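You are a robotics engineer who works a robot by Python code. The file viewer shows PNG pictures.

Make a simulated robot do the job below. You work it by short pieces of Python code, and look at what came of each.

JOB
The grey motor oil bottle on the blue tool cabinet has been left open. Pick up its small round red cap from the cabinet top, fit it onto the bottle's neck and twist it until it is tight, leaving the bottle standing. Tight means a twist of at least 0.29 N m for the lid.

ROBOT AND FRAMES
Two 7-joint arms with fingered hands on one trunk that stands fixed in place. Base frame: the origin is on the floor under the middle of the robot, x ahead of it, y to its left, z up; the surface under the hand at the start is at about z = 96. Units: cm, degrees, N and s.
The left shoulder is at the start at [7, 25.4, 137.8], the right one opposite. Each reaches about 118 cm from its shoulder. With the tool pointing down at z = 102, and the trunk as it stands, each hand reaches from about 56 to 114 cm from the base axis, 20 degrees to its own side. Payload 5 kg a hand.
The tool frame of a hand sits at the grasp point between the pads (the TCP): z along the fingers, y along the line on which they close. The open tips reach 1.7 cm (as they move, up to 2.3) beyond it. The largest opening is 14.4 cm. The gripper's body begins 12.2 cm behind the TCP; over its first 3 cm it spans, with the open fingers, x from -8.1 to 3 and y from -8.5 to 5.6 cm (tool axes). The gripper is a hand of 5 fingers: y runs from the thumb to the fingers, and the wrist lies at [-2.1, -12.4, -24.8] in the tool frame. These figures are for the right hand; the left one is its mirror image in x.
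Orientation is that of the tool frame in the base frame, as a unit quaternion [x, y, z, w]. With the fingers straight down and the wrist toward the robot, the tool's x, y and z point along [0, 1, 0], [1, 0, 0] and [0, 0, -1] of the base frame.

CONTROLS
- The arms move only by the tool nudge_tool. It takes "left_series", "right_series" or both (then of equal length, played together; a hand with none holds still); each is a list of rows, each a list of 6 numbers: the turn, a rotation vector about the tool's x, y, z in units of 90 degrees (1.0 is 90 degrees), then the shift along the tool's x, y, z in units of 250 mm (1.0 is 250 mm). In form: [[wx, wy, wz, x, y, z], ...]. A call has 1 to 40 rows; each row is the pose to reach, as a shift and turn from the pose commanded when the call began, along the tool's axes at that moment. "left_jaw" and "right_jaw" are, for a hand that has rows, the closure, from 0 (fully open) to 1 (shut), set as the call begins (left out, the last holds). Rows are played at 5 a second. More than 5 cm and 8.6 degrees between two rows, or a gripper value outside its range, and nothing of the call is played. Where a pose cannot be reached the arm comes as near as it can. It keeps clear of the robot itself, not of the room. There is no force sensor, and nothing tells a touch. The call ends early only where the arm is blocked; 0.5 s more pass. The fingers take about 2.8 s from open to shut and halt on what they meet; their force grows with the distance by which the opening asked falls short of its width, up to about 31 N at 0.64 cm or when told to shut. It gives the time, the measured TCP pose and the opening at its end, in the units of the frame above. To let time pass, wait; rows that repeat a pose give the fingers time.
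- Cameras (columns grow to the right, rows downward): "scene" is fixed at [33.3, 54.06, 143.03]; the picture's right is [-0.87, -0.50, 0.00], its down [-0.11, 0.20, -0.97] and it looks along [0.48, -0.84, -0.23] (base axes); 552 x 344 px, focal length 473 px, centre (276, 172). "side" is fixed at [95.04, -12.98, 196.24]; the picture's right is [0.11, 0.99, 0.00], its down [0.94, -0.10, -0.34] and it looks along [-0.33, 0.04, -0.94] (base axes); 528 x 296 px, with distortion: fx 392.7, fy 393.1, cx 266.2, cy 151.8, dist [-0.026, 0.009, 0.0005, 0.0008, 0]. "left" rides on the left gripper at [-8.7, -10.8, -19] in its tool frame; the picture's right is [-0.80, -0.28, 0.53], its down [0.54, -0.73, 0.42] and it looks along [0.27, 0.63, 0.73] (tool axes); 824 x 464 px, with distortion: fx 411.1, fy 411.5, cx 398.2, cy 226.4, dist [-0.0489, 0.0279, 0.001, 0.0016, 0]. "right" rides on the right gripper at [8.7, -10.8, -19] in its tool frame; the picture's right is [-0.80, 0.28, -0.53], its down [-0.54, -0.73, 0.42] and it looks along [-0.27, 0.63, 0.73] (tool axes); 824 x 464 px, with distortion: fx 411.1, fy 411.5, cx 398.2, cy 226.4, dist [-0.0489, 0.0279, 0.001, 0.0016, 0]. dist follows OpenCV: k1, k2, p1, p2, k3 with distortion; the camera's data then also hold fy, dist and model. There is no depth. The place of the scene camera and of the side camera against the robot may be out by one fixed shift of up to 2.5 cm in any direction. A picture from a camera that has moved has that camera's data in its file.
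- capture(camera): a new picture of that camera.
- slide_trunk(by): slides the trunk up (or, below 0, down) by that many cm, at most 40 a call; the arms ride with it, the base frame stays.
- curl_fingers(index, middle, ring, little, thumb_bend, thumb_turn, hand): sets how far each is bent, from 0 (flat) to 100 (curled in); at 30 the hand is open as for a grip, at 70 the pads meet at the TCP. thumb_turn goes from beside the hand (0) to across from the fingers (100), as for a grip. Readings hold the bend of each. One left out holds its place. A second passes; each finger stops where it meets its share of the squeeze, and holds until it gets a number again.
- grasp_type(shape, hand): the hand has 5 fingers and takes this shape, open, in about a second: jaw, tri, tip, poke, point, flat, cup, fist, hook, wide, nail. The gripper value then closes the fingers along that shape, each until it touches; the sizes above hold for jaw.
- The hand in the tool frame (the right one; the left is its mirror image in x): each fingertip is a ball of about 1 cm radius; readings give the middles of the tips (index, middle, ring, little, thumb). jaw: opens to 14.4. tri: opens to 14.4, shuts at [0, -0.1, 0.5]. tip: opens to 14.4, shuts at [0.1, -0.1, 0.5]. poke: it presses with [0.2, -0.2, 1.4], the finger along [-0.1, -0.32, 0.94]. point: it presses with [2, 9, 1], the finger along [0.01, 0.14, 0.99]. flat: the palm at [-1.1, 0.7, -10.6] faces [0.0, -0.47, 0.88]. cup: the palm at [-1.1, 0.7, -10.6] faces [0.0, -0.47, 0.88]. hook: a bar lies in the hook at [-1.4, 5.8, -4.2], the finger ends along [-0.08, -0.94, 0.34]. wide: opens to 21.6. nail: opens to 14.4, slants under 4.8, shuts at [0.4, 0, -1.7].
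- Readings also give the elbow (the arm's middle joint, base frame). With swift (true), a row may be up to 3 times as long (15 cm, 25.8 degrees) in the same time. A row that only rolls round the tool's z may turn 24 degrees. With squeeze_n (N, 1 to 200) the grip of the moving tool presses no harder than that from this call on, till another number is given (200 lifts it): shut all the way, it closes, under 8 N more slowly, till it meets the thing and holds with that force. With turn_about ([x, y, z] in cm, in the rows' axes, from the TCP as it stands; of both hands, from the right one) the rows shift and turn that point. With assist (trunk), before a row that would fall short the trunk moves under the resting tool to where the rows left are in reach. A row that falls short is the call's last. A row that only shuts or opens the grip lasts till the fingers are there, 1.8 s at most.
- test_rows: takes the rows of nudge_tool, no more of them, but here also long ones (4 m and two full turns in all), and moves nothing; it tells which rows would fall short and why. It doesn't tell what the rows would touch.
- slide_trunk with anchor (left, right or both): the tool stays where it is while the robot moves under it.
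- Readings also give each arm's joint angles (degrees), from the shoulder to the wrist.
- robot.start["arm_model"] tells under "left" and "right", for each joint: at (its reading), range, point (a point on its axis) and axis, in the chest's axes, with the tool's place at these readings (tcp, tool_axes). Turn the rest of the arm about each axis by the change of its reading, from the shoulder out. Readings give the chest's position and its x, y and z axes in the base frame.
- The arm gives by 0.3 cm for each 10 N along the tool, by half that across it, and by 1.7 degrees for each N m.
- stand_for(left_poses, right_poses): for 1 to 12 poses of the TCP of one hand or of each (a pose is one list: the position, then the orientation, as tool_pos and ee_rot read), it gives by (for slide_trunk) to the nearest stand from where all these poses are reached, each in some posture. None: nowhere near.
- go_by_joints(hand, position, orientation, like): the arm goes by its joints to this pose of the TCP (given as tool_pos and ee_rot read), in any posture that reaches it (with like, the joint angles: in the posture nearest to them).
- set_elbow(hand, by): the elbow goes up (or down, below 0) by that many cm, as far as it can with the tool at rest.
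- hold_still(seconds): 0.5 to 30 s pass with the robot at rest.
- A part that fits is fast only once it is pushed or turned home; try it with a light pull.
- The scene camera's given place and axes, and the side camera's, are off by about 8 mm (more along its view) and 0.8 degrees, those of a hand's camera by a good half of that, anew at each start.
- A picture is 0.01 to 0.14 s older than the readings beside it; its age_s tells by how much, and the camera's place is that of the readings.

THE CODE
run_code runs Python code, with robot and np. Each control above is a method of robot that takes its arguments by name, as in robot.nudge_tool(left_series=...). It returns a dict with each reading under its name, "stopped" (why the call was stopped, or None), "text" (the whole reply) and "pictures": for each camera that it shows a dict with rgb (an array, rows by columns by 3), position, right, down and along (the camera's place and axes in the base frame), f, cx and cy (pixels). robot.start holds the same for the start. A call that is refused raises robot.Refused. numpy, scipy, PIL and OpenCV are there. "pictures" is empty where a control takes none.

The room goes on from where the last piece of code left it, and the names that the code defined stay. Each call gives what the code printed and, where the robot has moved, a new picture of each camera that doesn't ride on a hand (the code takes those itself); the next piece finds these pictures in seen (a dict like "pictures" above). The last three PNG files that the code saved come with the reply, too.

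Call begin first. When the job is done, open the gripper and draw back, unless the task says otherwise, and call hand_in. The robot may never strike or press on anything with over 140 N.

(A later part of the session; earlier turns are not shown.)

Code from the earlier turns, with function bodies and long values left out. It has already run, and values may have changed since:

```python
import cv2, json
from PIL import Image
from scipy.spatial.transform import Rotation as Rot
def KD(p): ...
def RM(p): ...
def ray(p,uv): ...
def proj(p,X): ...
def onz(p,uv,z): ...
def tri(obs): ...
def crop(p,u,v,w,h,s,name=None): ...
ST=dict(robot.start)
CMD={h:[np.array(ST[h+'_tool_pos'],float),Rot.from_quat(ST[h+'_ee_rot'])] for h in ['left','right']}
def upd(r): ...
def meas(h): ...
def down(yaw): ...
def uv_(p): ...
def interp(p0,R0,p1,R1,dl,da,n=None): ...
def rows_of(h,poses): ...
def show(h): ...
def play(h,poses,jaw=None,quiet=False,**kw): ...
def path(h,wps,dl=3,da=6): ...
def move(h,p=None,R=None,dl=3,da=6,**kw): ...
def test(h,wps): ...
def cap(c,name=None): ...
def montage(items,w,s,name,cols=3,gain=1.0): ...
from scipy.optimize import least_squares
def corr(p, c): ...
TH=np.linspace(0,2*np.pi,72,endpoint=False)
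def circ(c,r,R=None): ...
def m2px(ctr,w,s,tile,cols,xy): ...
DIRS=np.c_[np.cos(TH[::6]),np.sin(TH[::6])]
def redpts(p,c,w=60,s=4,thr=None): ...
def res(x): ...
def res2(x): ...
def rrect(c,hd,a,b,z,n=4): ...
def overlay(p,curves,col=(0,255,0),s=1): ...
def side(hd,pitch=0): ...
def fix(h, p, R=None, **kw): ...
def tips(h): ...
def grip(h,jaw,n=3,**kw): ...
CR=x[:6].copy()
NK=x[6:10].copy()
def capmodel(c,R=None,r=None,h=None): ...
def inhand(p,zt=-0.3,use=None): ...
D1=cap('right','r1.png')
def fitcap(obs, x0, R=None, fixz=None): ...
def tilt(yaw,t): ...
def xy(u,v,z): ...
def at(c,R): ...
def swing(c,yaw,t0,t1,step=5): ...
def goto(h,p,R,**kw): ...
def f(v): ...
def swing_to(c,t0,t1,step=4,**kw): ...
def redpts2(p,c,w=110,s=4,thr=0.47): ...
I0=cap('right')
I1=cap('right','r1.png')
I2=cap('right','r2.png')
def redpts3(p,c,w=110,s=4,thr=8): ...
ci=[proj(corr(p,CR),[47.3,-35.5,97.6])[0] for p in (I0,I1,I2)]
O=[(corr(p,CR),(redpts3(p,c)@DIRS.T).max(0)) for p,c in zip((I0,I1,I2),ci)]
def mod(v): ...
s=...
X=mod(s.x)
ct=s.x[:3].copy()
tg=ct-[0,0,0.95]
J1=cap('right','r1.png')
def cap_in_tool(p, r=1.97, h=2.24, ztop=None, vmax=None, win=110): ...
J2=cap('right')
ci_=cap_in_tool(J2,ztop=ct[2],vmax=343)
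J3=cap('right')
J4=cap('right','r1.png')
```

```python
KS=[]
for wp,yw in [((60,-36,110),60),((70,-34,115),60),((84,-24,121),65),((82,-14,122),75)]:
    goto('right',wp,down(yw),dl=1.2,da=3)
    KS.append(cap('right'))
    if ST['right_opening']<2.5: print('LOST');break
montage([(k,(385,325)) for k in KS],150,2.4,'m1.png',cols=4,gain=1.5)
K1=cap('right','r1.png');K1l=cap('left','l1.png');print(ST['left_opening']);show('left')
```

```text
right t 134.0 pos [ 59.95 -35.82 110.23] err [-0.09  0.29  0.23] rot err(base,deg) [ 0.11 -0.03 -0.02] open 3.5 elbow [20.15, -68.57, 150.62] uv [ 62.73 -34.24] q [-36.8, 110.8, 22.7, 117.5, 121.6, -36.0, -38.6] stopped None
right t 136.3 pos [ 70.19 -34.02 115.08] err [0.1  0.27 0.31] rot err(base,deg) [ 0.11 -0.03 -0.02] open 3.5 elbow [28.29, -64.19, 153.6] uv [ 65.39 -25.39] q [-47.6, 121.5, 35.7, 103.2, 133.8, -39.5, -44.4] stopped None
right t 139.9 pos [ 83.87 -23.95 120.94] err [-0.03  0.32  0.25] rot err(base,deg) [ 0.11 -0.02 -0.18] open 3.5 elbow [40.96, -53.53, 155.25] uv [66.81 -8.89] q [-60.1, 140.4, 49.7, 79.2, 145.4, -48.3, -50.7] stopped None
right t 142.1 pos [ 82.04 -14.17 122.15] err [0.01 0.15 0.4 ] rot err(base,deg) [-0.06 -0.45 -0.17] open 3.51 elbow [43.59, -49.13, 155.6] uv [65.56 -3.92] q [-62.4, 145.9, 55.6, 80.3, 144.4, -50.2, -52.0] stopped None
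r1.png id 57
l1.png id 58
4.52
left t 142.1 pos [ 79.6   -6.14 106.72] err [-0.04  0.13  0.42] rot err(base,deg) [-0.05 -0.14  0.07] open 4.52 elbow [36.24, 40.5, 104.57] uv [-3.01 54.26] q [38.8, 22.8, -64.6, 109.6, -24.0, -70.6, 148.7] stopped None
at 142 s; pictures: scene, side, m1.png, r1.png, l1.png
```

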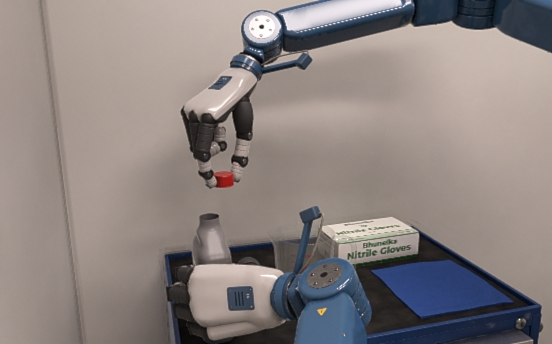

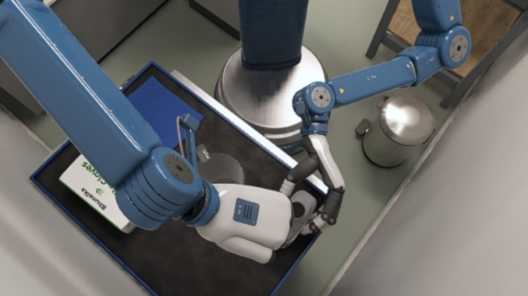

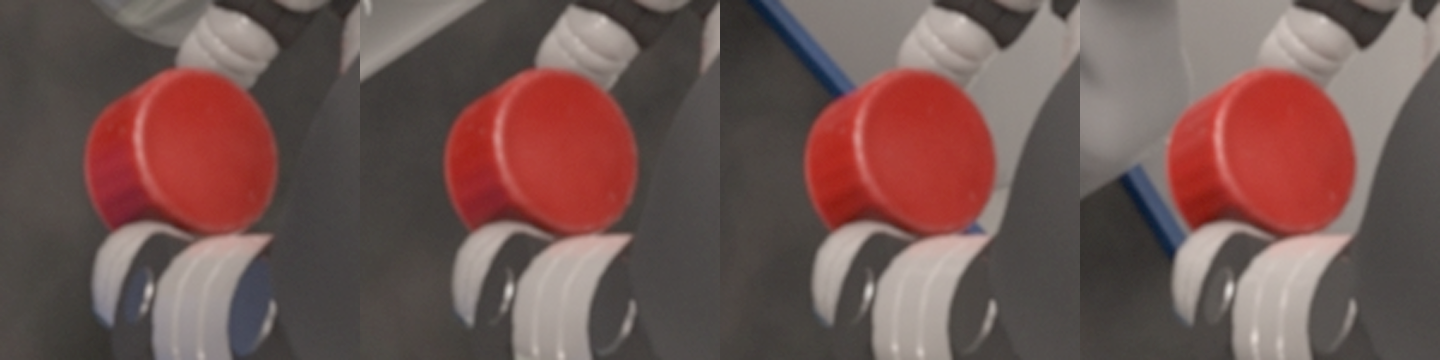

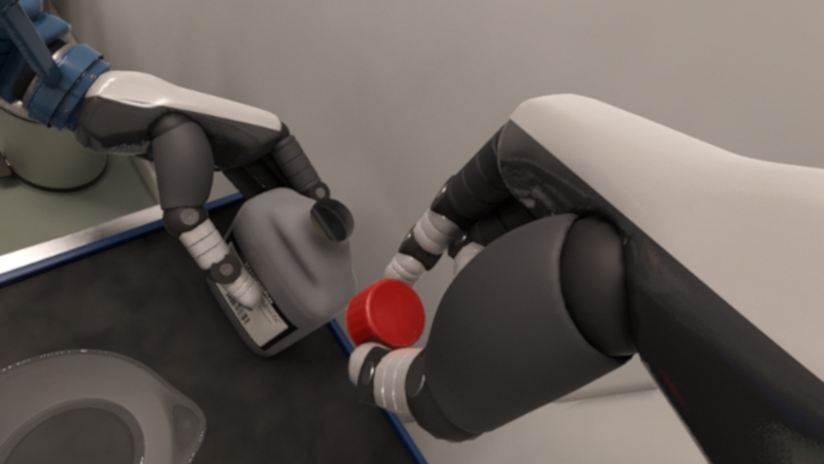

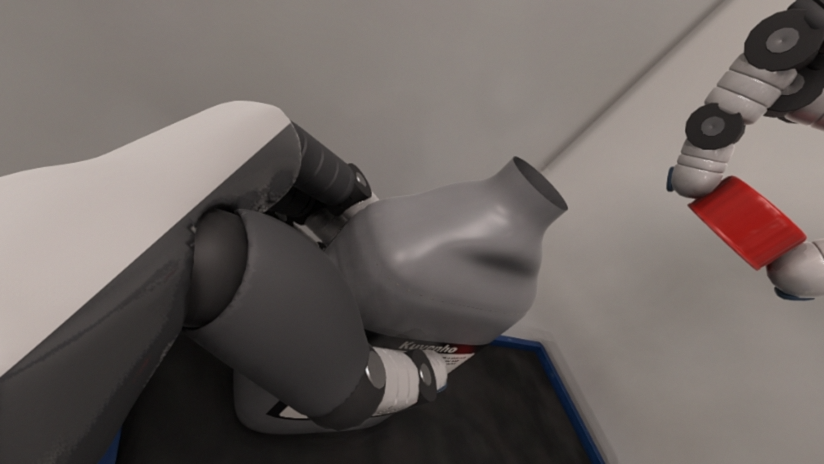

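```python
def test_fine(h,wps,dl=3,da=8):
    ps=path(h,wps,dl,da)
    r=robot.test_rows(**{h+'_series':rows_of(h,ps)}); print(len(ps),'rows:',r['text'].split('\n')[0]); return r
N0=np.array([79.6,-6.3,117.3])
test_fine('right',[(N0+[0,0,5],down(90)),(N0,down(90)),(None,down(30)),(None,down(-30)),(None,down(-60))])
test_fine('right',[(N0+[0,0,5],down(75)),(N0,down(75)),(None,down(0)),(None,down(-30))])
test_fine('right',[(N0+[0,0,5],down(120)),(N0,down(120)),(None,down(30)),(None,down(-30))])
```

```text
25 rows: right hand would fall short: row 1, 2, 3, 4, 5, 6, 7, 8, 9, 14, 15, 16, 17, 18, 19, 20, 21, 22, 23, 24, 25 (row 1: joint 1, 2 at its end (1 is at the shoulder); short by 0.4 cm and 1.0 degrees; another posture of the arm reaches the last pose; with assist the robot looks for a place from which the rows are in reach)
19 rows: right hand would fall short: row 2, 3, 4, 5, 6, 7, 12, 13, 14, 15, 16, 17, 18, 19 (row 2: joint 1, 2 at its end (1 is at the shoulder); short by 0.9 cm and 0.0 degrees; another posture of the arm reaches the last pose; with assist the robot looks for a place from which the rows are in reach)
28 rows: right hand would fall short: row 1, 2, 3, 4, 5, 6, 7, 8, 9, 10, 11, 12, 13, 14, 15, 16, 21, 22, 23, 24, 25, 26, 27, 28 (row 1: joint 1, 2 at its end (1 is at the shoulder); short by 0.3 cm and 1.0 degrees; another posture of the arm reaches the last pose; with assist the robot looks for a place from which the rows are in reach)
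at 142 s; pictures: scene, side
```

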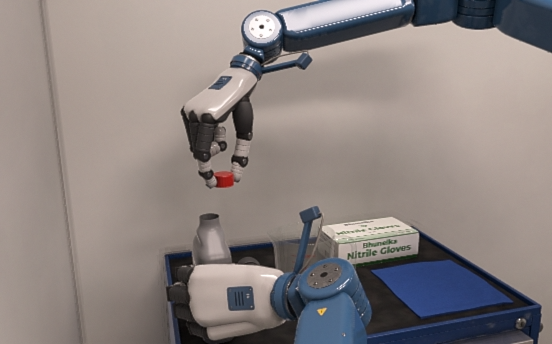

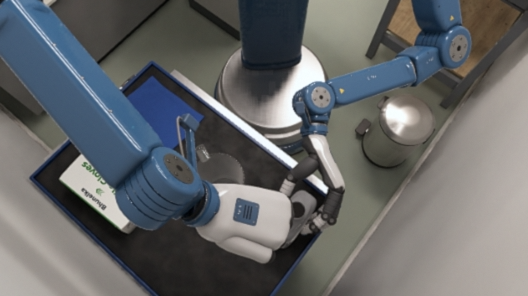

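```python
for wp,yw in [((83,-24,121),70),((70,-34,115),70),((58,-36,108),75),((48.5,-36,102),85)]:
    r=goto('right',wp,down(yw),dl=1.3,da=3)
    if ST['right_opening']<2.5 or r['stopped']: print('CHECK');break
r=upd(robot.set_elbow(hand='right',by=-18));show('right')
K2=cap('right','r1.png')
test_fine('right',[((58,-36,108),down(85)),((70,-34,115),down(85)),((83,-24,121),down(85)),(N0+[0,0,5],down(90)),(N0,down(90)),(None,down(30)),(None,down(-30))],dl=5,da=12)
```

```text
right t 144.1 pos [ 83.  -23.9 120.9] err [0.01 0.25 0.3 ] rot err(base,deg) [-0.06 -0.34 -0.17] open 3.51 elbow [40.94, -53.95, 153.58] uv [67.1 -9.2] q [-62.7, 138.8, 54.4, 79.0, 142.9, -52.1, -53.8] stopped None
right t 147.4 pos [ 69.82 -34.03 114.84] err [-0.17  0.22  0.14] rot err(base,deg) [ 0.13  0.09 -0.28] open 3.51 elbow [29.14, -64.95, 150.1] uv [ 66.53 -25.32] q [-56.5, 119.1, 47.3, 99.6, 133.7, -48.7, -53.5] stopped None
right t 150.1 pos [ 58.04 -36.12 107.97] err [-0.13  0.1   0.11] rot err(base,deg) [ 0.07 -0.36 -0.17] open 3.51 elbow [20.71, -69.19, 146.36] uv [ 63.57 -34.28] q [-48.9, 107.0, 35.3, 114.7, 125.6, -45.9, -56.4] stopped None
right t 152.3 pos [ 48.48 -35.97 102.  ] err [-0.15  0.13  0.11] rot err(base,deg) [ 0.34 -0.13 -0.27] open 3.51 elbow [15.08, -71.67, 141.22] uv [ 61.34 -40.02] q [-49.0, 97.7, 30.4, 123.3, 118.1, -48.8, -63.4] stopped None
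right t 153.2 pos [ 48.46 -35.97 101.96] err [-0.17  0.13  0.07] rot err(base,deg) [ 0.23 -0.01 -0.16] open 3.51 elbow [14.87, -71.72, 139.94] uv [ 61.23 -40.2 ] q [-55.2, 96.5, 37.9, 123.4, 116.9, -50.7, -62.1] stopped None
r1.png id 59
26 rows: right hand would fall short: row 13, 14, 15, 16, 17, 18, 19, 22, 23, 24, 25, 26 (row 13: joint 1, 2 at its end (1 is at the shoulder); short by 4.5 cm and 1.0 degrees; another posture of the arm reaches the last pose; with assist the robot looks for a place from which the rows are in reach)
at 153 s; pictures: scene, side, r1.png
```

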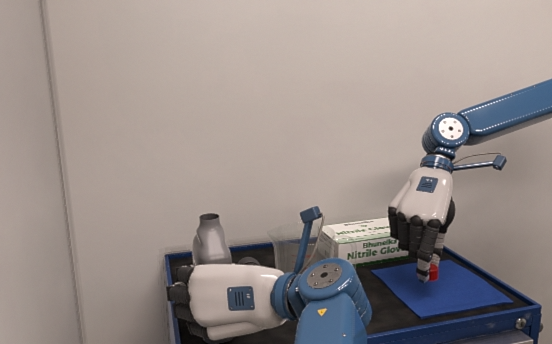

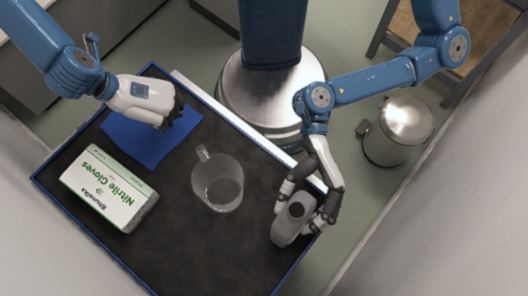

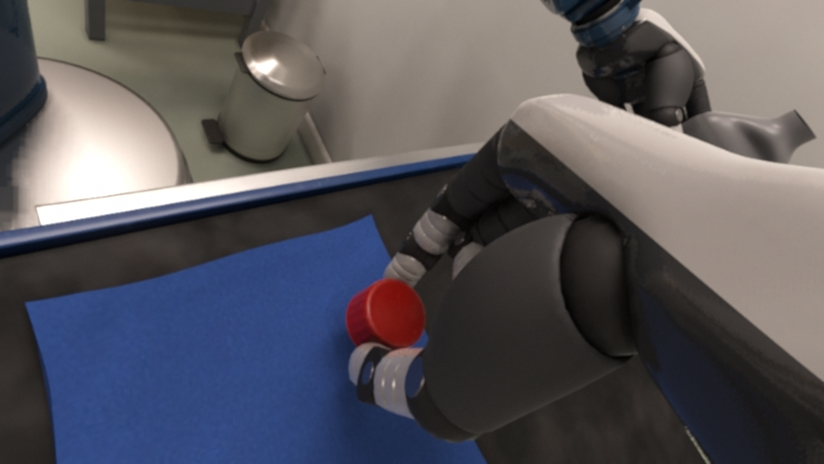

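```python
print(r['text'][:200])
goto('right',(46.5,-35,100),down(55),dl=1,da=3)
r=upd(robot.set_elbow(hand='right',by=-15));show('right');print(r['text'][:200])
test_fine('right',[((58,-36,108),down(60)),((70,-34,115),down(60)),((83,-24,121),down(65)),(N0+[0,0,5],down(90)),(N0,down(90)),(None,down(30)),(None,down(-30))],dl=5,da=12)
```

```text
t: 153.2
left_tool_pos: [79.58, -6.16, 106.71]
left_ee_rot: [0.297, 0.752, -0.213, 0.548]
left_opening: 4.52
left_shape: jaw
left_bend: [57.0, 57.0, 57.0, 60.0, 55.0, 100.0]
left_fingertips: [[-0.88, 
right t 156.0 pos [ 46.65 -34.93 100.05] err [-0.02  0.2   0.12] rot err(base,deg) [ 0.07 -0.14  0.09] open 3.51 elbow [7.24, -72.53, 134.53] uv [ 56.41 -46.17] q [-51.2, 85.3, 32.9, 134.3, 85.4, -43.0, -18.0] stopped None
right t 158.1 pos [ 46.69 -34.93 100.14] err [0.02 0.2  0.21] rot err(base,deg) [ 0.04 -0.25  0.09] open 3.51 elbow [4.33, -69.0, 120.98] uv [ 51.85 -45.73] q [-20.8, 67.9, 12.4, 134.2, 80.8, -62.2, -21.2] stopped None
t: 158.1
left_tool_pos: [79.58, -6.15, 106.7]
left_ee_rot: [0.297, 0.752, -0.214, 0.548]
left_opening: 4.5
left_shape: jaw
left_bend: [57.0, 57.0, 57.0, 60.0, 55.0, 100.0]
left_fingertips: [[-0.94, 3.
26 rows: every row is in reach
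at 158 s; pictures: scene, side
```

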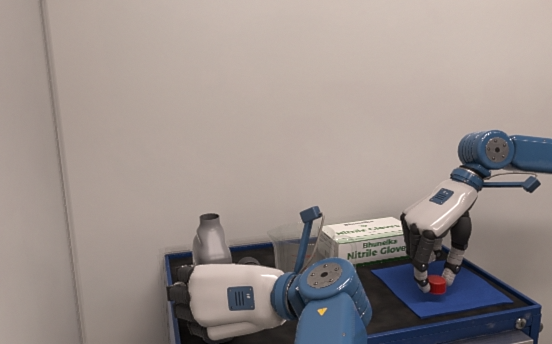

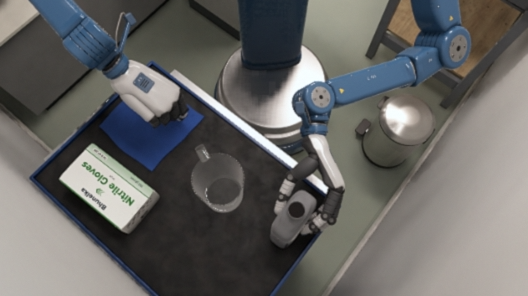

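```python
ok=True
for wp,yw in [((52,-36,104),60),((60,-36,110),60),((70,-34,115),60),((83,-24,121),65),((82,-14,122),75),((79.63,-6.55,121.8),90)]:
    r=goto('right',wp,down(yw),dl=1.3,da=3)
    if ST['right_opening']<2.5 or r['stopped'] or ST['right_joint angles'][1]>92: print('CHECK');ok=False;break
K3=cap('right','r1.png');K3l=cap('left','l1.png');K3s=cap('scene')
crop(K3s,212,200,80,80,9,'m1.png');
```

```text
right t 159.8 pos [ 51.94 -35.94 103.84] err [-0.04  0.26  0.05] rot err(base,deg) [ 0.27 -0.31 -0.27] open 3.51 elbow [10.25, -69.82, 122.83] uv [ 56.62 -42.12] q [-1.6, 71.6, -0.5, 127.1, 89.5, -65.2, -26.5] stopped None
right t 161.8 pos [ 60.18 -36.27 110.03] err [ 0.14 -0.01  0.08] rot err(base,deg) [-0.17 -0.19 -0.13] open 3.51 elbow [19.41, -67.2, 119.88] uv [ 61.24 -33.79] q [25.4, 63.9, -14.2, 117.1, 89.8, -78.4, -25.5] stopped None
right t 164.0 pos [ 69.84 -34.04 115.13] err [-0.02 -0.05  0.21] rot err(base,deg) [-0.28 -0.16 -0.13] open 3.51 elbow [30.19, -61.23, 118.77] uv [ 64.64 -21.95] q [45.2, 52.3, -23.7, 104.0, 85.3, -87.8, -25.4] stopped None
right t 167.2 pos [ 82.95 -23.77 121.  ] err [-0.07  0.18  0.21] rot err(base,deg) [-0.02 -0.11 -0.29] open 3.51 elbow [44.52, -49.68, 123.58] uv [66.61 -3.65] q [65.1, 33.6, -33.6, 81.2, 79.2, -93.1, -30.9] stopped None
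right t 169.4 pos [ 82.04 -13.94 122.28] err [-0.03  0.24  0.49] rot err(base,deg) [ 0.05 -0.47  0.05] open 3.51 elbow [47.69, -44.26, 123.68] uv [65.02  2.43] q [67.6, 26.1, -36.5, 80.3, 80.0, -94.8, -33.3] stopped None
right t 171.1 pos [ 79.69  -6.68 121.3 ] err [ 0.03  0.11 -0.01] rot err(base,deg) [-0.11  0.   -0.34] open 3.51 elbow [49.83, -39.15, 124.25] uv [62.92  7.55] q [68.9, 19.7, -38.8, 77.4, 83.5, -98.1, -41.9] stopped None
r1.png id 60
l1.png id 61
m1.png origin 172 160 scale 9
at 171 s; pictures: scene, side, r1.png, l1.png, m1.png
```

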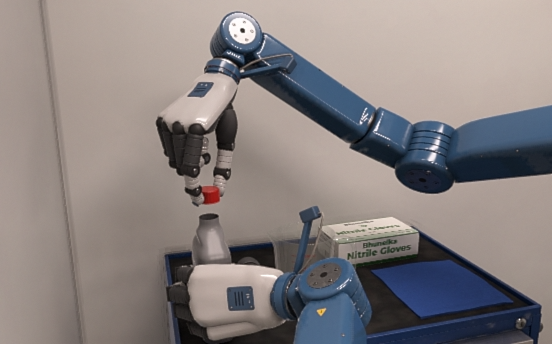

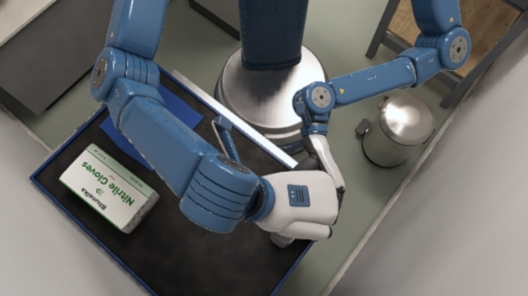

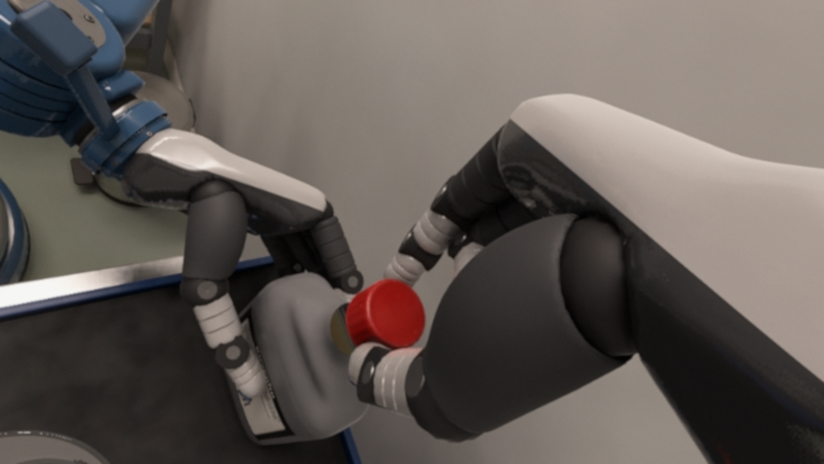

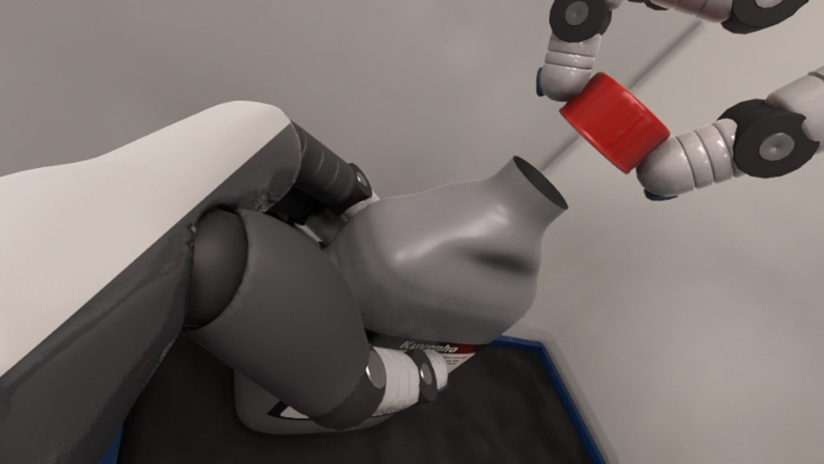

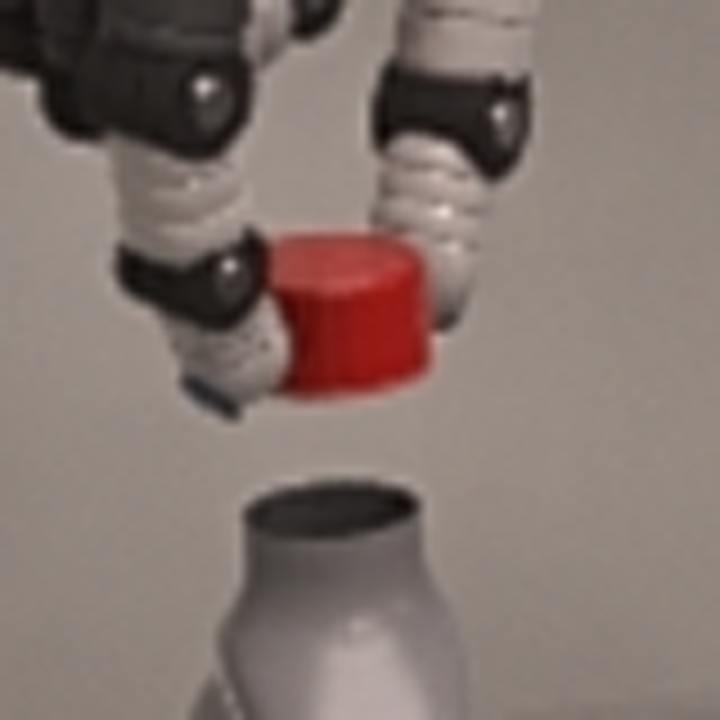

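```python
def level(p,T,half=4.5,ppc=70,gain=1.3,grid=True):
    T=np.array(T,float);d=T-p['position'];d[2]=0;d/=np.linalg.norm(d);rt=np.array([d[1],-d[0],0])
    n=int(2*half*ppc);a=(np.arange(n)+.5)/ppc-half
    Aa,Bb=np.meshgrid(a,-a);X=T+Aa.reshape(-1,1)*rt+Bb.reshape(-1,1)*np.array([0,0,1.])
    K,D=KD(p);Xc=(X-p['position'])@RM(p);x=Xc[:,0]/Xc[:,2];y=Xc[:,1]/Xc[:,2];r2=x*x+y*y;k=1+D[0]*r2+D[1]*r2**2
    u=K[0,0]*(x*k+2*D[2]*x*y+D[3]*(r2+2*x*x))+K[0,2];v=K[1,1]*(y*k+D[2]*(r2+2*y*y)+2*D[3]*x*y)+K[1,2]
    im=cv2.remap(p['rgb'],u.reshape(n,n).astype(np.float32),v.reshape(n,n).astype(np.float32),cv2.INTER_CUBIC)
    im=np.clip(255*(im/255.)**(1/gain),0,255).astype(np.uint8)
    if grid:
        for i in range(-int(half),int(half)+1):
            c=int((i+half)*ppc);im[c,:12]=(0,255,0);im[c,-12:]=(0,255,0);im[:12,c]=(0,255,0);im[-12:,c]=(0,255,0)
    return im,rt
def two(pl,ps,name='m1.png'):
    a,rl=level(pl,NK[:3]+[0,0,1]);b,rs=level(ps,NK[:3]+[0,0,1]);Image.fromarray(np.hstack([a,b])).save(name);return rl,rs
print(two(K3l,K3s))
tp,tR=meas('right');print('cap by hand',tp+tR.apply([-0.04,0.3,-0.34]))
montage([(K1,(332,220)),(D1,(331,345))],80,6,'m2.png',cols=2,gain=1.5);
```

```text
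(array([-0.14, -0.99,  0.  ]), array([-0.79, -0.61,  0.  ]))
cap by hand [ 79.73  -6.38 121.64]
at 171 s; pictures: m1.png, m2.png
```

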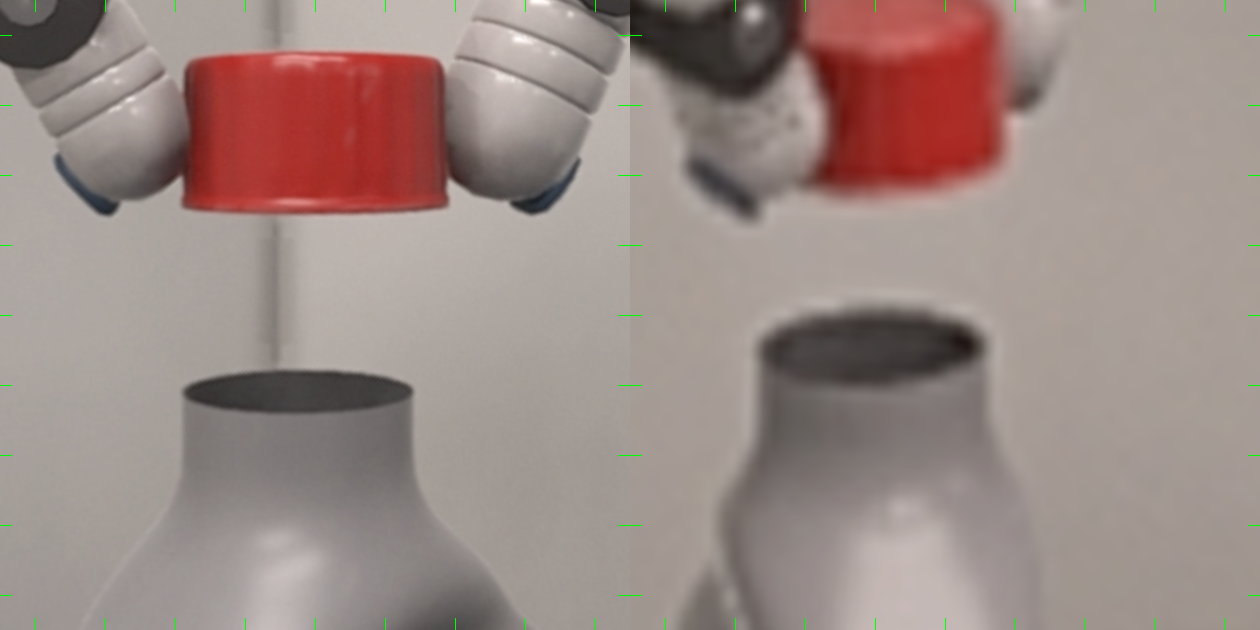

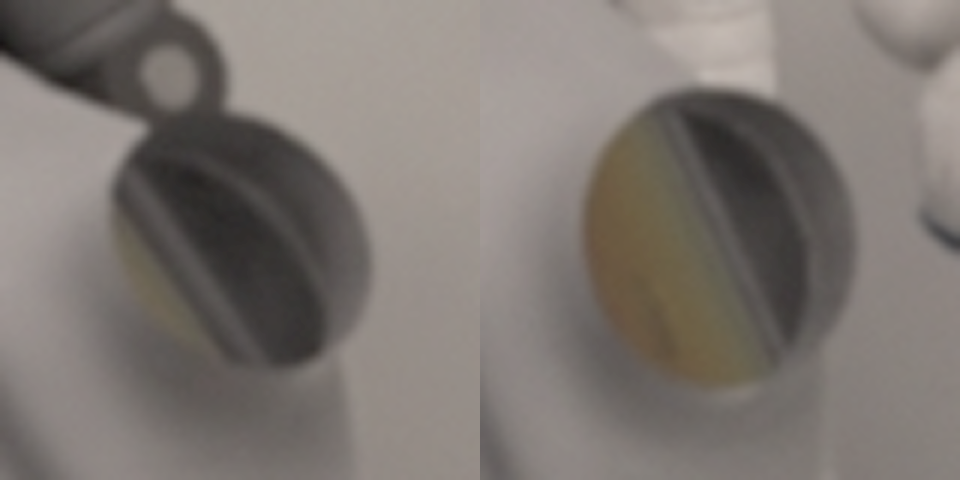

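```python
move('right',CMD['right'][0]+[-0.17,0.27,-2.0],dl=0.5)
L1=cap('left');S1=cap('scene');two(L1,S1);
```

```text
right t 172.3 pos [ 79.5   -6.22 119.46] err [0.01 0.3  0.15] rot err(base,deg) [-0.11  0.   -0.34] open 3.51 elbow [49.28, -39.24, 122.94] uv [62.59  7.1 ] q [67.2, 19.9, -39.1, 78.3, 82.9, -97.0, -42.1] stopped None
at 172 s; pictures: scene, side, m1.png
```

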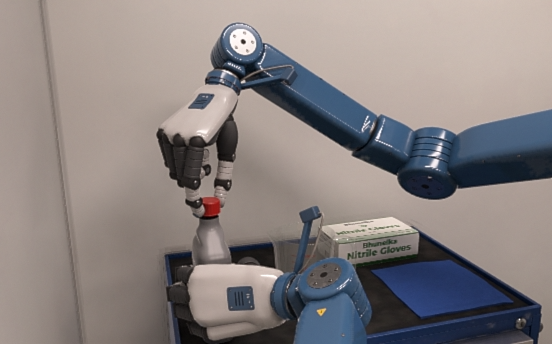

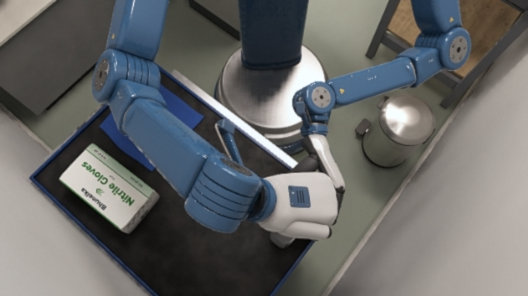

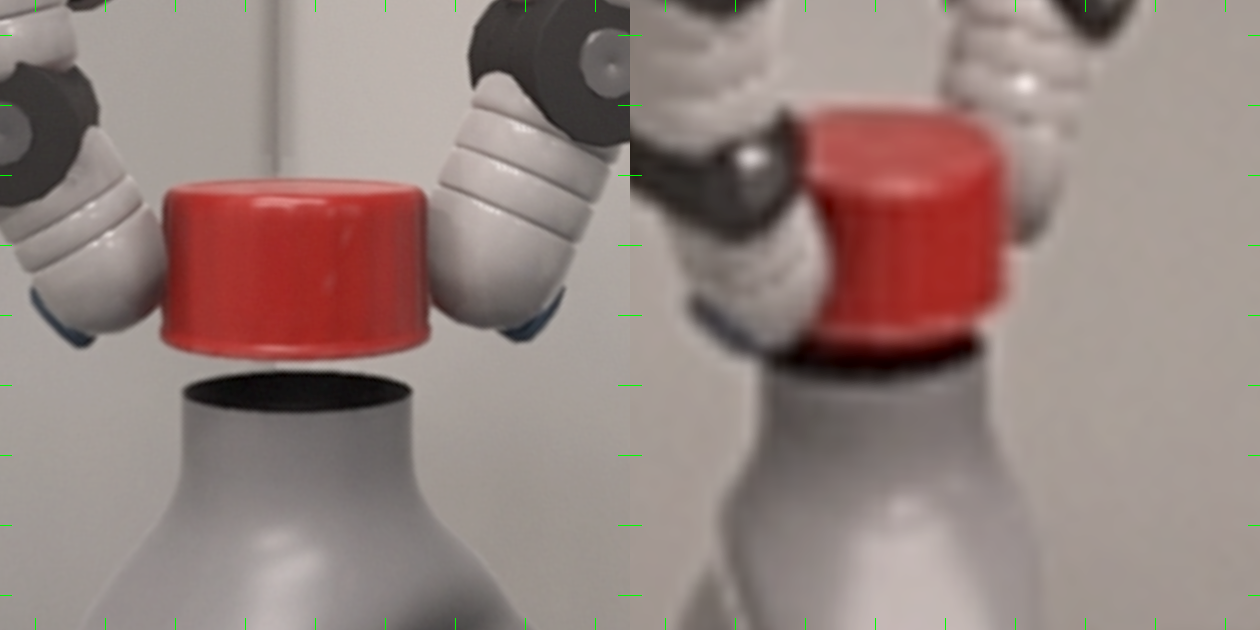

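```python
def capstate(p):
    im,_=level(p,NK[:3]+[0,0,0.5],half=3.5,ppc=70,gain=1,grid=False);t=im.astype(float)
    m=((t[...,0]>1.6*t[...,1])&(t[...,0]>50)).astype(np.uint8)
    m=cv2.morphologyEx(m,cv2.MORPH_OPEN,np.ones((9,9)))
    ys,xs=np.nonzero(m);xc=(xs.min()+xs.max())/2
    def bot(x):
        c=np.nonzero(m[:,int(x)])[0];return NK[2]+.5+3.5-c.max()/70 if len(c) else np.nan
    return dict(x=round(xc/70-3.5,2),w=round((xs.max()-xs.min())/70,2),bottom=np.array([bot(xc-90),bot(xc),bot(xc+90)]))
print(capstate(L1))
LS=[]
for dz in (0.6,0.35,0.3,0.3):
    move('right',CMD['right'][0]+[0,0,-dz],dl=0.2)
    p=cap('left');LS.append(p);print(capstate(p),ST['left_tool_pos'])
Image.fromarray(np.hstack([level(p,NK[:3]+[0,0,0.5],half=3.5,ppc=52)[0] for p in LS])).save('m1.png')
```

```text
{'x': np.float64(-0.28), 'w': np.float64(3.84), 'bottom': array([117.61, 117.53, 117.63])}
right t 173.3 pos [ 79.36  -6.25 118.88] err [-0.13  0.27  0.17] rot err(base,deg) [-0.   -0.11 -0.34] open 3.51 elbow [49.16, -39.38, 122.58] uv [62.61  6.92] q [66.7, 20.0, -39.2, 78.6, 82.7, -96.6, -42.2] stopped None
{'x': np.float64(-0.27), 'w': np.float64(3.83), 'bottom': array([116.83, 116.67, 116.83])} [79.58, -6.1, 106.71]
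right t 174.1 pos [ 79.52  -6.31 118.56] err [0.03 0.21 0.2 ] rot err(base,deg) [ 0.    0.11 -0.34] open 3.51 elbow [49.06, -38.9, 122.54] uv [62.2   7.18] q [66.6, 19.9, -39.2, 78.2, 82.6, -96.5, -42.6] stopped None
{'x': np.float64(-0.26), 'w': np.float64(3.8), 'bottom': array([116.67, 116.56, 116.7 ])} [79.61, -6.09, 106.71]
right t 174.8 pos [ 79.48  -6.35 118.42] err [-0.01  0.17  0.36] rot err(base,deg) [ 0.    0.   -0.34] open 3.45 elbow [48.89, -39.09, 122.2] uv [62.21  6.93] q [66.3, 20.1, -39.2, 78.5, 82.5, -96.4, -42.6] stopped None
{'x': np.float64(-0.23), 'w': np.float64(3.8), 'bottom': array([116.53, 116.43, 116.56])} [79.56, -6.11, 106.72]
right t 175.4 pos [ 79.54  -6.24 118.2 ] err [0.05 0.28 0.44] rot err(base,deg) [-0.   -0.11 -0.34] open 3.49 elbow [48.89, -39.09, 122.2] uv [62.21  6.93] q [66.3, 20.0, -39.3, 78.3, 82.4, -96.3, -42.7] stopped None
{'x': np.float64(-0.3), 'w': np.float64(3.8), 'bottom': array([116.53, 116.43, 116.57])} [79.6, -6.01, 106.68]
at 175 s; pictures: scene, side, m1.png
```

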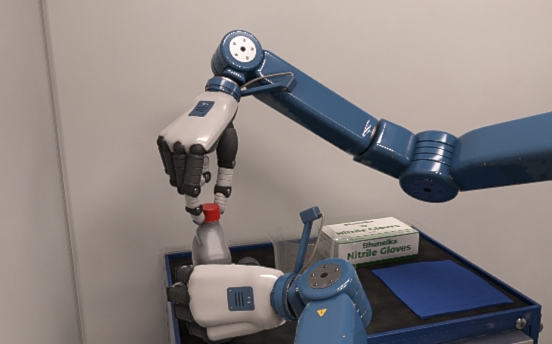

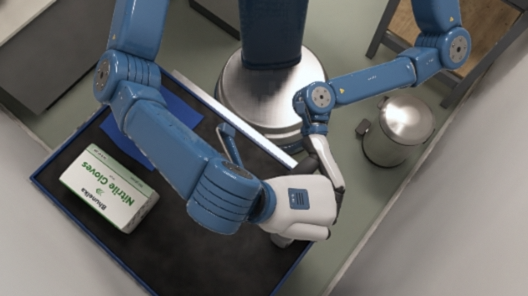

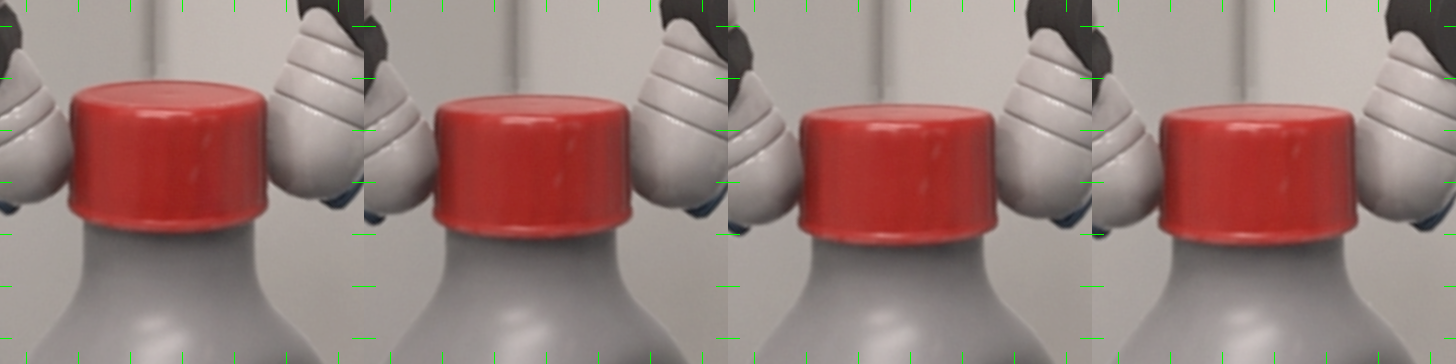

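```python
S2=cap('scene');R2=cap('right');two(LS[-1],S2)
montage([(K3,(385,325)),(R2,(385,325))],150,4,'m2.png',cols=2,gain=1.5);print(ST['right_fingertips'])
```

```text
[[-0.01, 2.88, 0.55], [-1.19, -0.39, -8.07], [-3.6, -0.69, -9.09], [-5.18, -0.89, -9.81], [0.0, -2.77, 0.37]]
at 175 s; pictures: m1.png, m2.png
```

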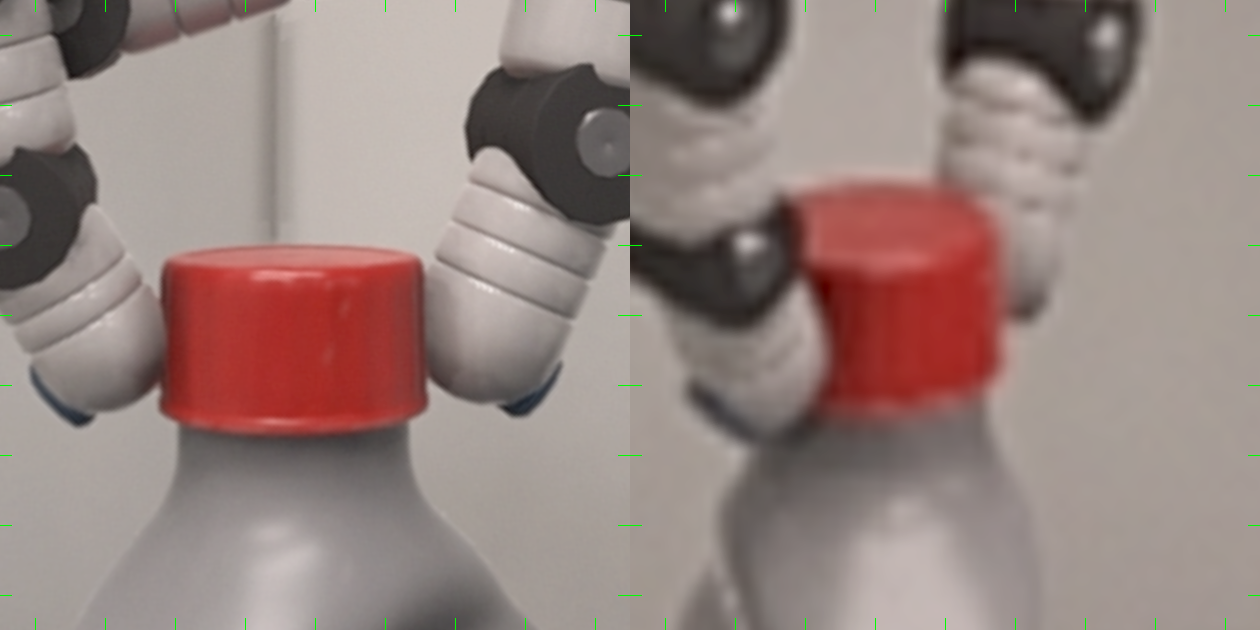

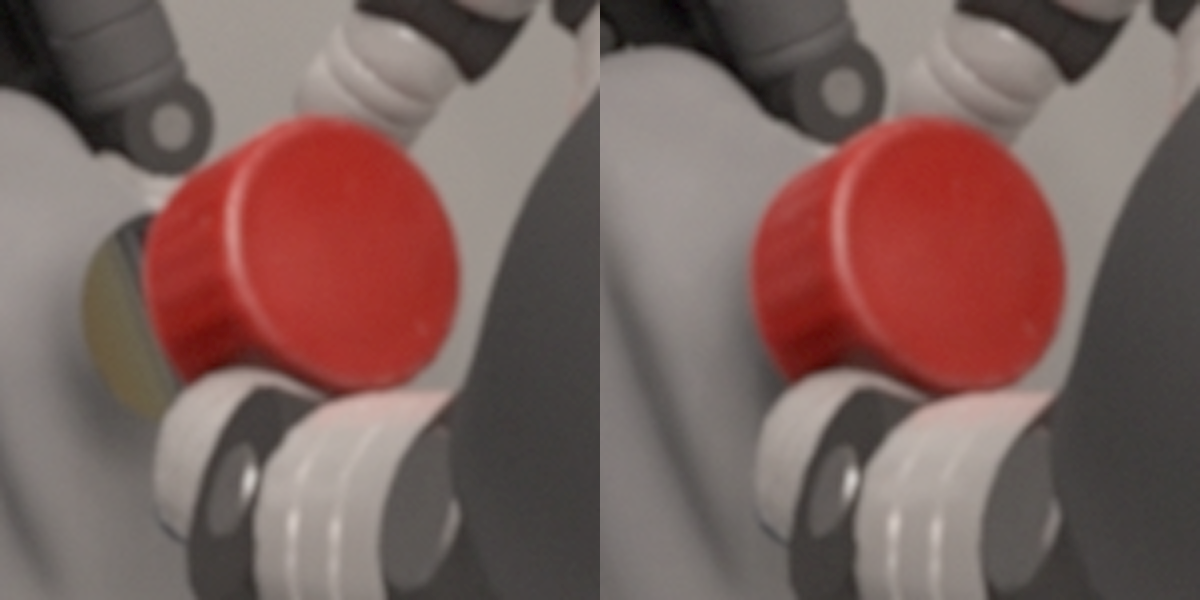

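```python
CT=np.array([-0.05,0.08,0])
def twist(deg,dz=0,step=4,**kw):
    p0,R0=CMD['right'];c=p0+R0.apply(CT);n=int(np.ceil(abs(deg)/step));ps=[]
    for t in np.arange(1,n+1)/n:
        R=Rot.from_euler('z',-deg*t,degrees=True)*R0;ps.append((c+[0,0,dz*t]-R.apply(CT),R))
    return play('right',ps,**kw)
def yaw_of(R):
    y=R.apply([0,1,0]);return np.degrees(np.arctan2(y[1],y[0]))
def strip(ps,name,ppc=52): Image.fromarray(np.hstack([level(p,NK[:3]+[0,0,0.5],half=3.5,ppc=ppc)[0] for p in ps])).save(name)
LS=[];RS=[]
for i in range(4):
    r=twist(30)
    p=cap('left');LS.append(p);RS.append(cap('right'));print('  yaw',round(yaw_of(meas('right')[1]),1),capstate(p),ST['left_tool_pos'],ST['right_fingertips'][0],ST['right_fingertips'][4])
    if r['stopped']:break
strip(LS,'m1.png');montage([(k,(385,325)) for k in RS],150,2.4,'m2.png',cols=4,gain=1.5);
```

```text
right t 177.5 pos [ 79.47  -6.33 118.2 ] err [0.01 0.15 0.44] rot err(base,deg) [-0.17 -0.19 -0.13] open 3.49 elbow [46.94, -42.53, 120.58] uv [63.26  3.12] q [62.5, 24.1, -39.9, 91.6, 67.9, -88.4, -11.1] stopped None
  yaw 59.9 {'x': np.float64(-0.33), 'w': np.float64(3.8), 'bottom': array([116.5 , 116.37, 116.47])} [79.59, -6.04, 106.68] [-0.01, 2.88, 0.55] [-0.05, -2.69, 0.32]
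right t 179.6 pos [ 79.51  -6.19 118.09] err [0.06 0.24 0.33] rot err(base,deg) [ 0.07 -0.57  0.16] open 3.37 elbow [46.38, -42.6, 119.23] uv [62.92  2.67] q [60.9, 24.1, -41.9, 100.3, 48.9, -91.5, 20.7] stopped None
  yaw 30.2 {'x': np.float64(-0.76), 'w': np.float64(2.77), 'bottom': array([116.47, 116.17, 116.27])} [79.62, -6.0, 106.69] [0.05, 2.88, 0.6] [0.02, -2.69, 0.38]
right t 181.6 pos [ 79.55  -6.26 118.09] err [0.09 0.13 0.33] rot err(base,deg) [ 0.24 -0.08 -0.24] open 3.34 elbow [47.74, -39.22, 119.02] uv [61.49  6.02] q [62.3, 20.2, -45.6, 102.6, 32.5, -104.7, 49.2] stopped None
  yaw -0.2 {'x': np.float64(-0.17), 'w': np.float64(3.77), 'bottom': array([116.21,    nan,    nan])} [79.6, -6.03, 106.69] [0.05, 2.88, 0.6] [0.02, -2.69, 0.38]
right t 183.7 pos [ 79.58  -6.14 118.16] err [0.08 0.21 0.4 ] rot err(base,deg) [-0.34 -0.33  0.1 ] open 3.39 elbow [50.41, -37.84, 125.66] uv [62.4   8.89] q [72.7, 19.2, -60.3, 97.7, 33.5, -116.0, 82.2] stopped None
  yaw -29.9 {'x': np.float64(0.81), 'w': np.float64(1.73), 'bottom': array([   nan, 116.17,    nan])} [79.61, -6.01, 106.69] [0.05, 2.88, 0.6] [-0.06, -2.73, 0.38]
at 184 s; pictures: scene, side, m1.png, m2.png
```

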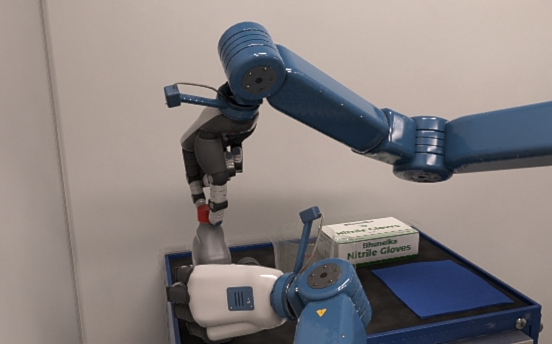

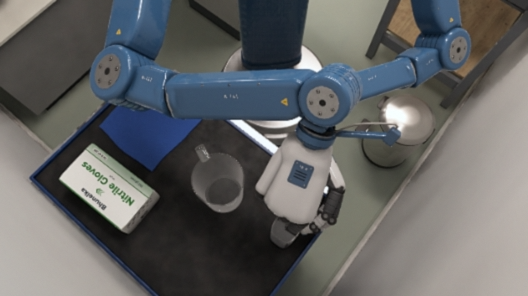

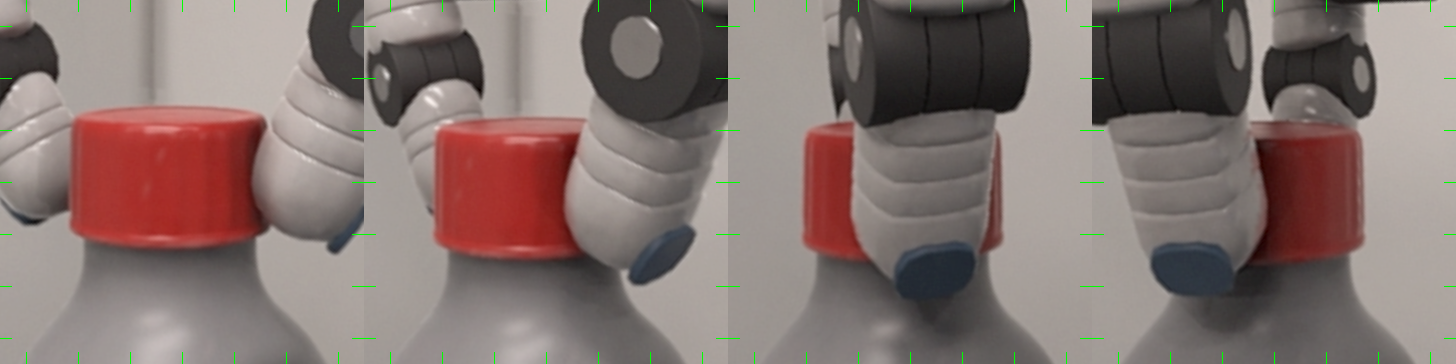

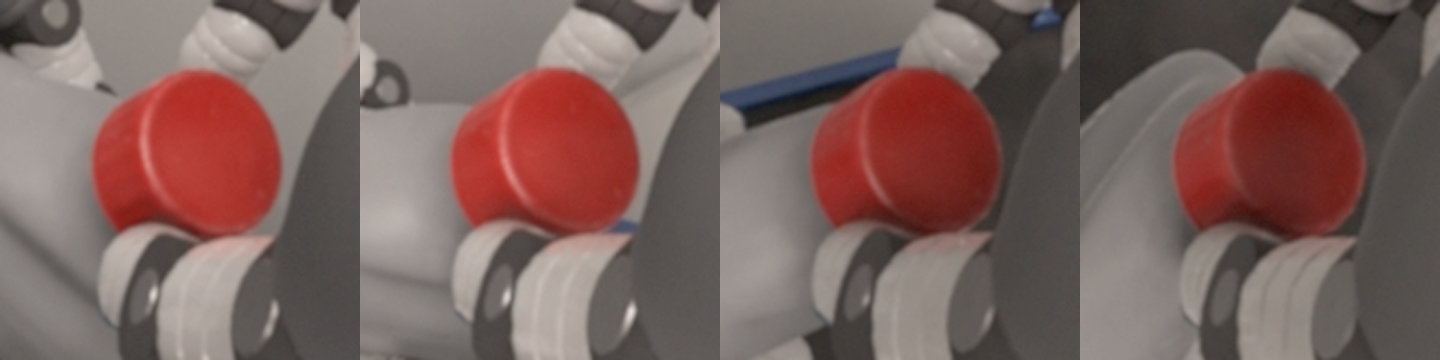

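```python
grip('right',0.58,n=5)
T1=cap('left')
twist(-120,step=6)
T2=cap('left');T2r=cap('right');print(capstate(T2));S3=cap('scene');two(T2,S3)
print(cap_in_tool(T2r,ztop=118.7))
```

```text
right t 186.6 pos [ 79.43  -6.14 117.95] err [-0.07  0.21  0.19] rot err(base,deg) [-0.24 -0.27 -0.25] open 5.89 elbow [50.68, -37.92, 125.64] uv [62.65  9.02] q [72.5, 19.1, -60.1, 97.8, 33.4, -116.3, 82.4] stopped None
  tips [[-0.03, 4.08, 0.62], [-1.12, -0.55, -6.75], [-3.68, -1.0, -7.79], [-5.06, -1.14, -8.79], [-0.05, -4.24, 0.44]] bend [52.0, 93.0, 95.0, 96.0, 54.0, 100.0]
right t 191.1 pos [ 79.66  -6.38 118.18] err [0.17 0.14 0.42] rot err(base,deg) [ 0.23 -0.23  0.  ] open 5.89 elbow [48.97, -43.53, 127.28] uv [65.41  3.85] q [72.7, 26.2, -53.5, 78.5, 93.5, -86.5, -42.9] stopped None
{'x': np.float64(-0.25), 'w': np.float64(3.79), 'bottom': array([116.2 , 116.09, 116.23])}
(array([ 79.82,  -6.08, 118.7 ]), array([-0.16,  0.3 , -0.52]), np.float64(3.4771919483980915))
at 191 s; pictures: scene, side, m1.png
```

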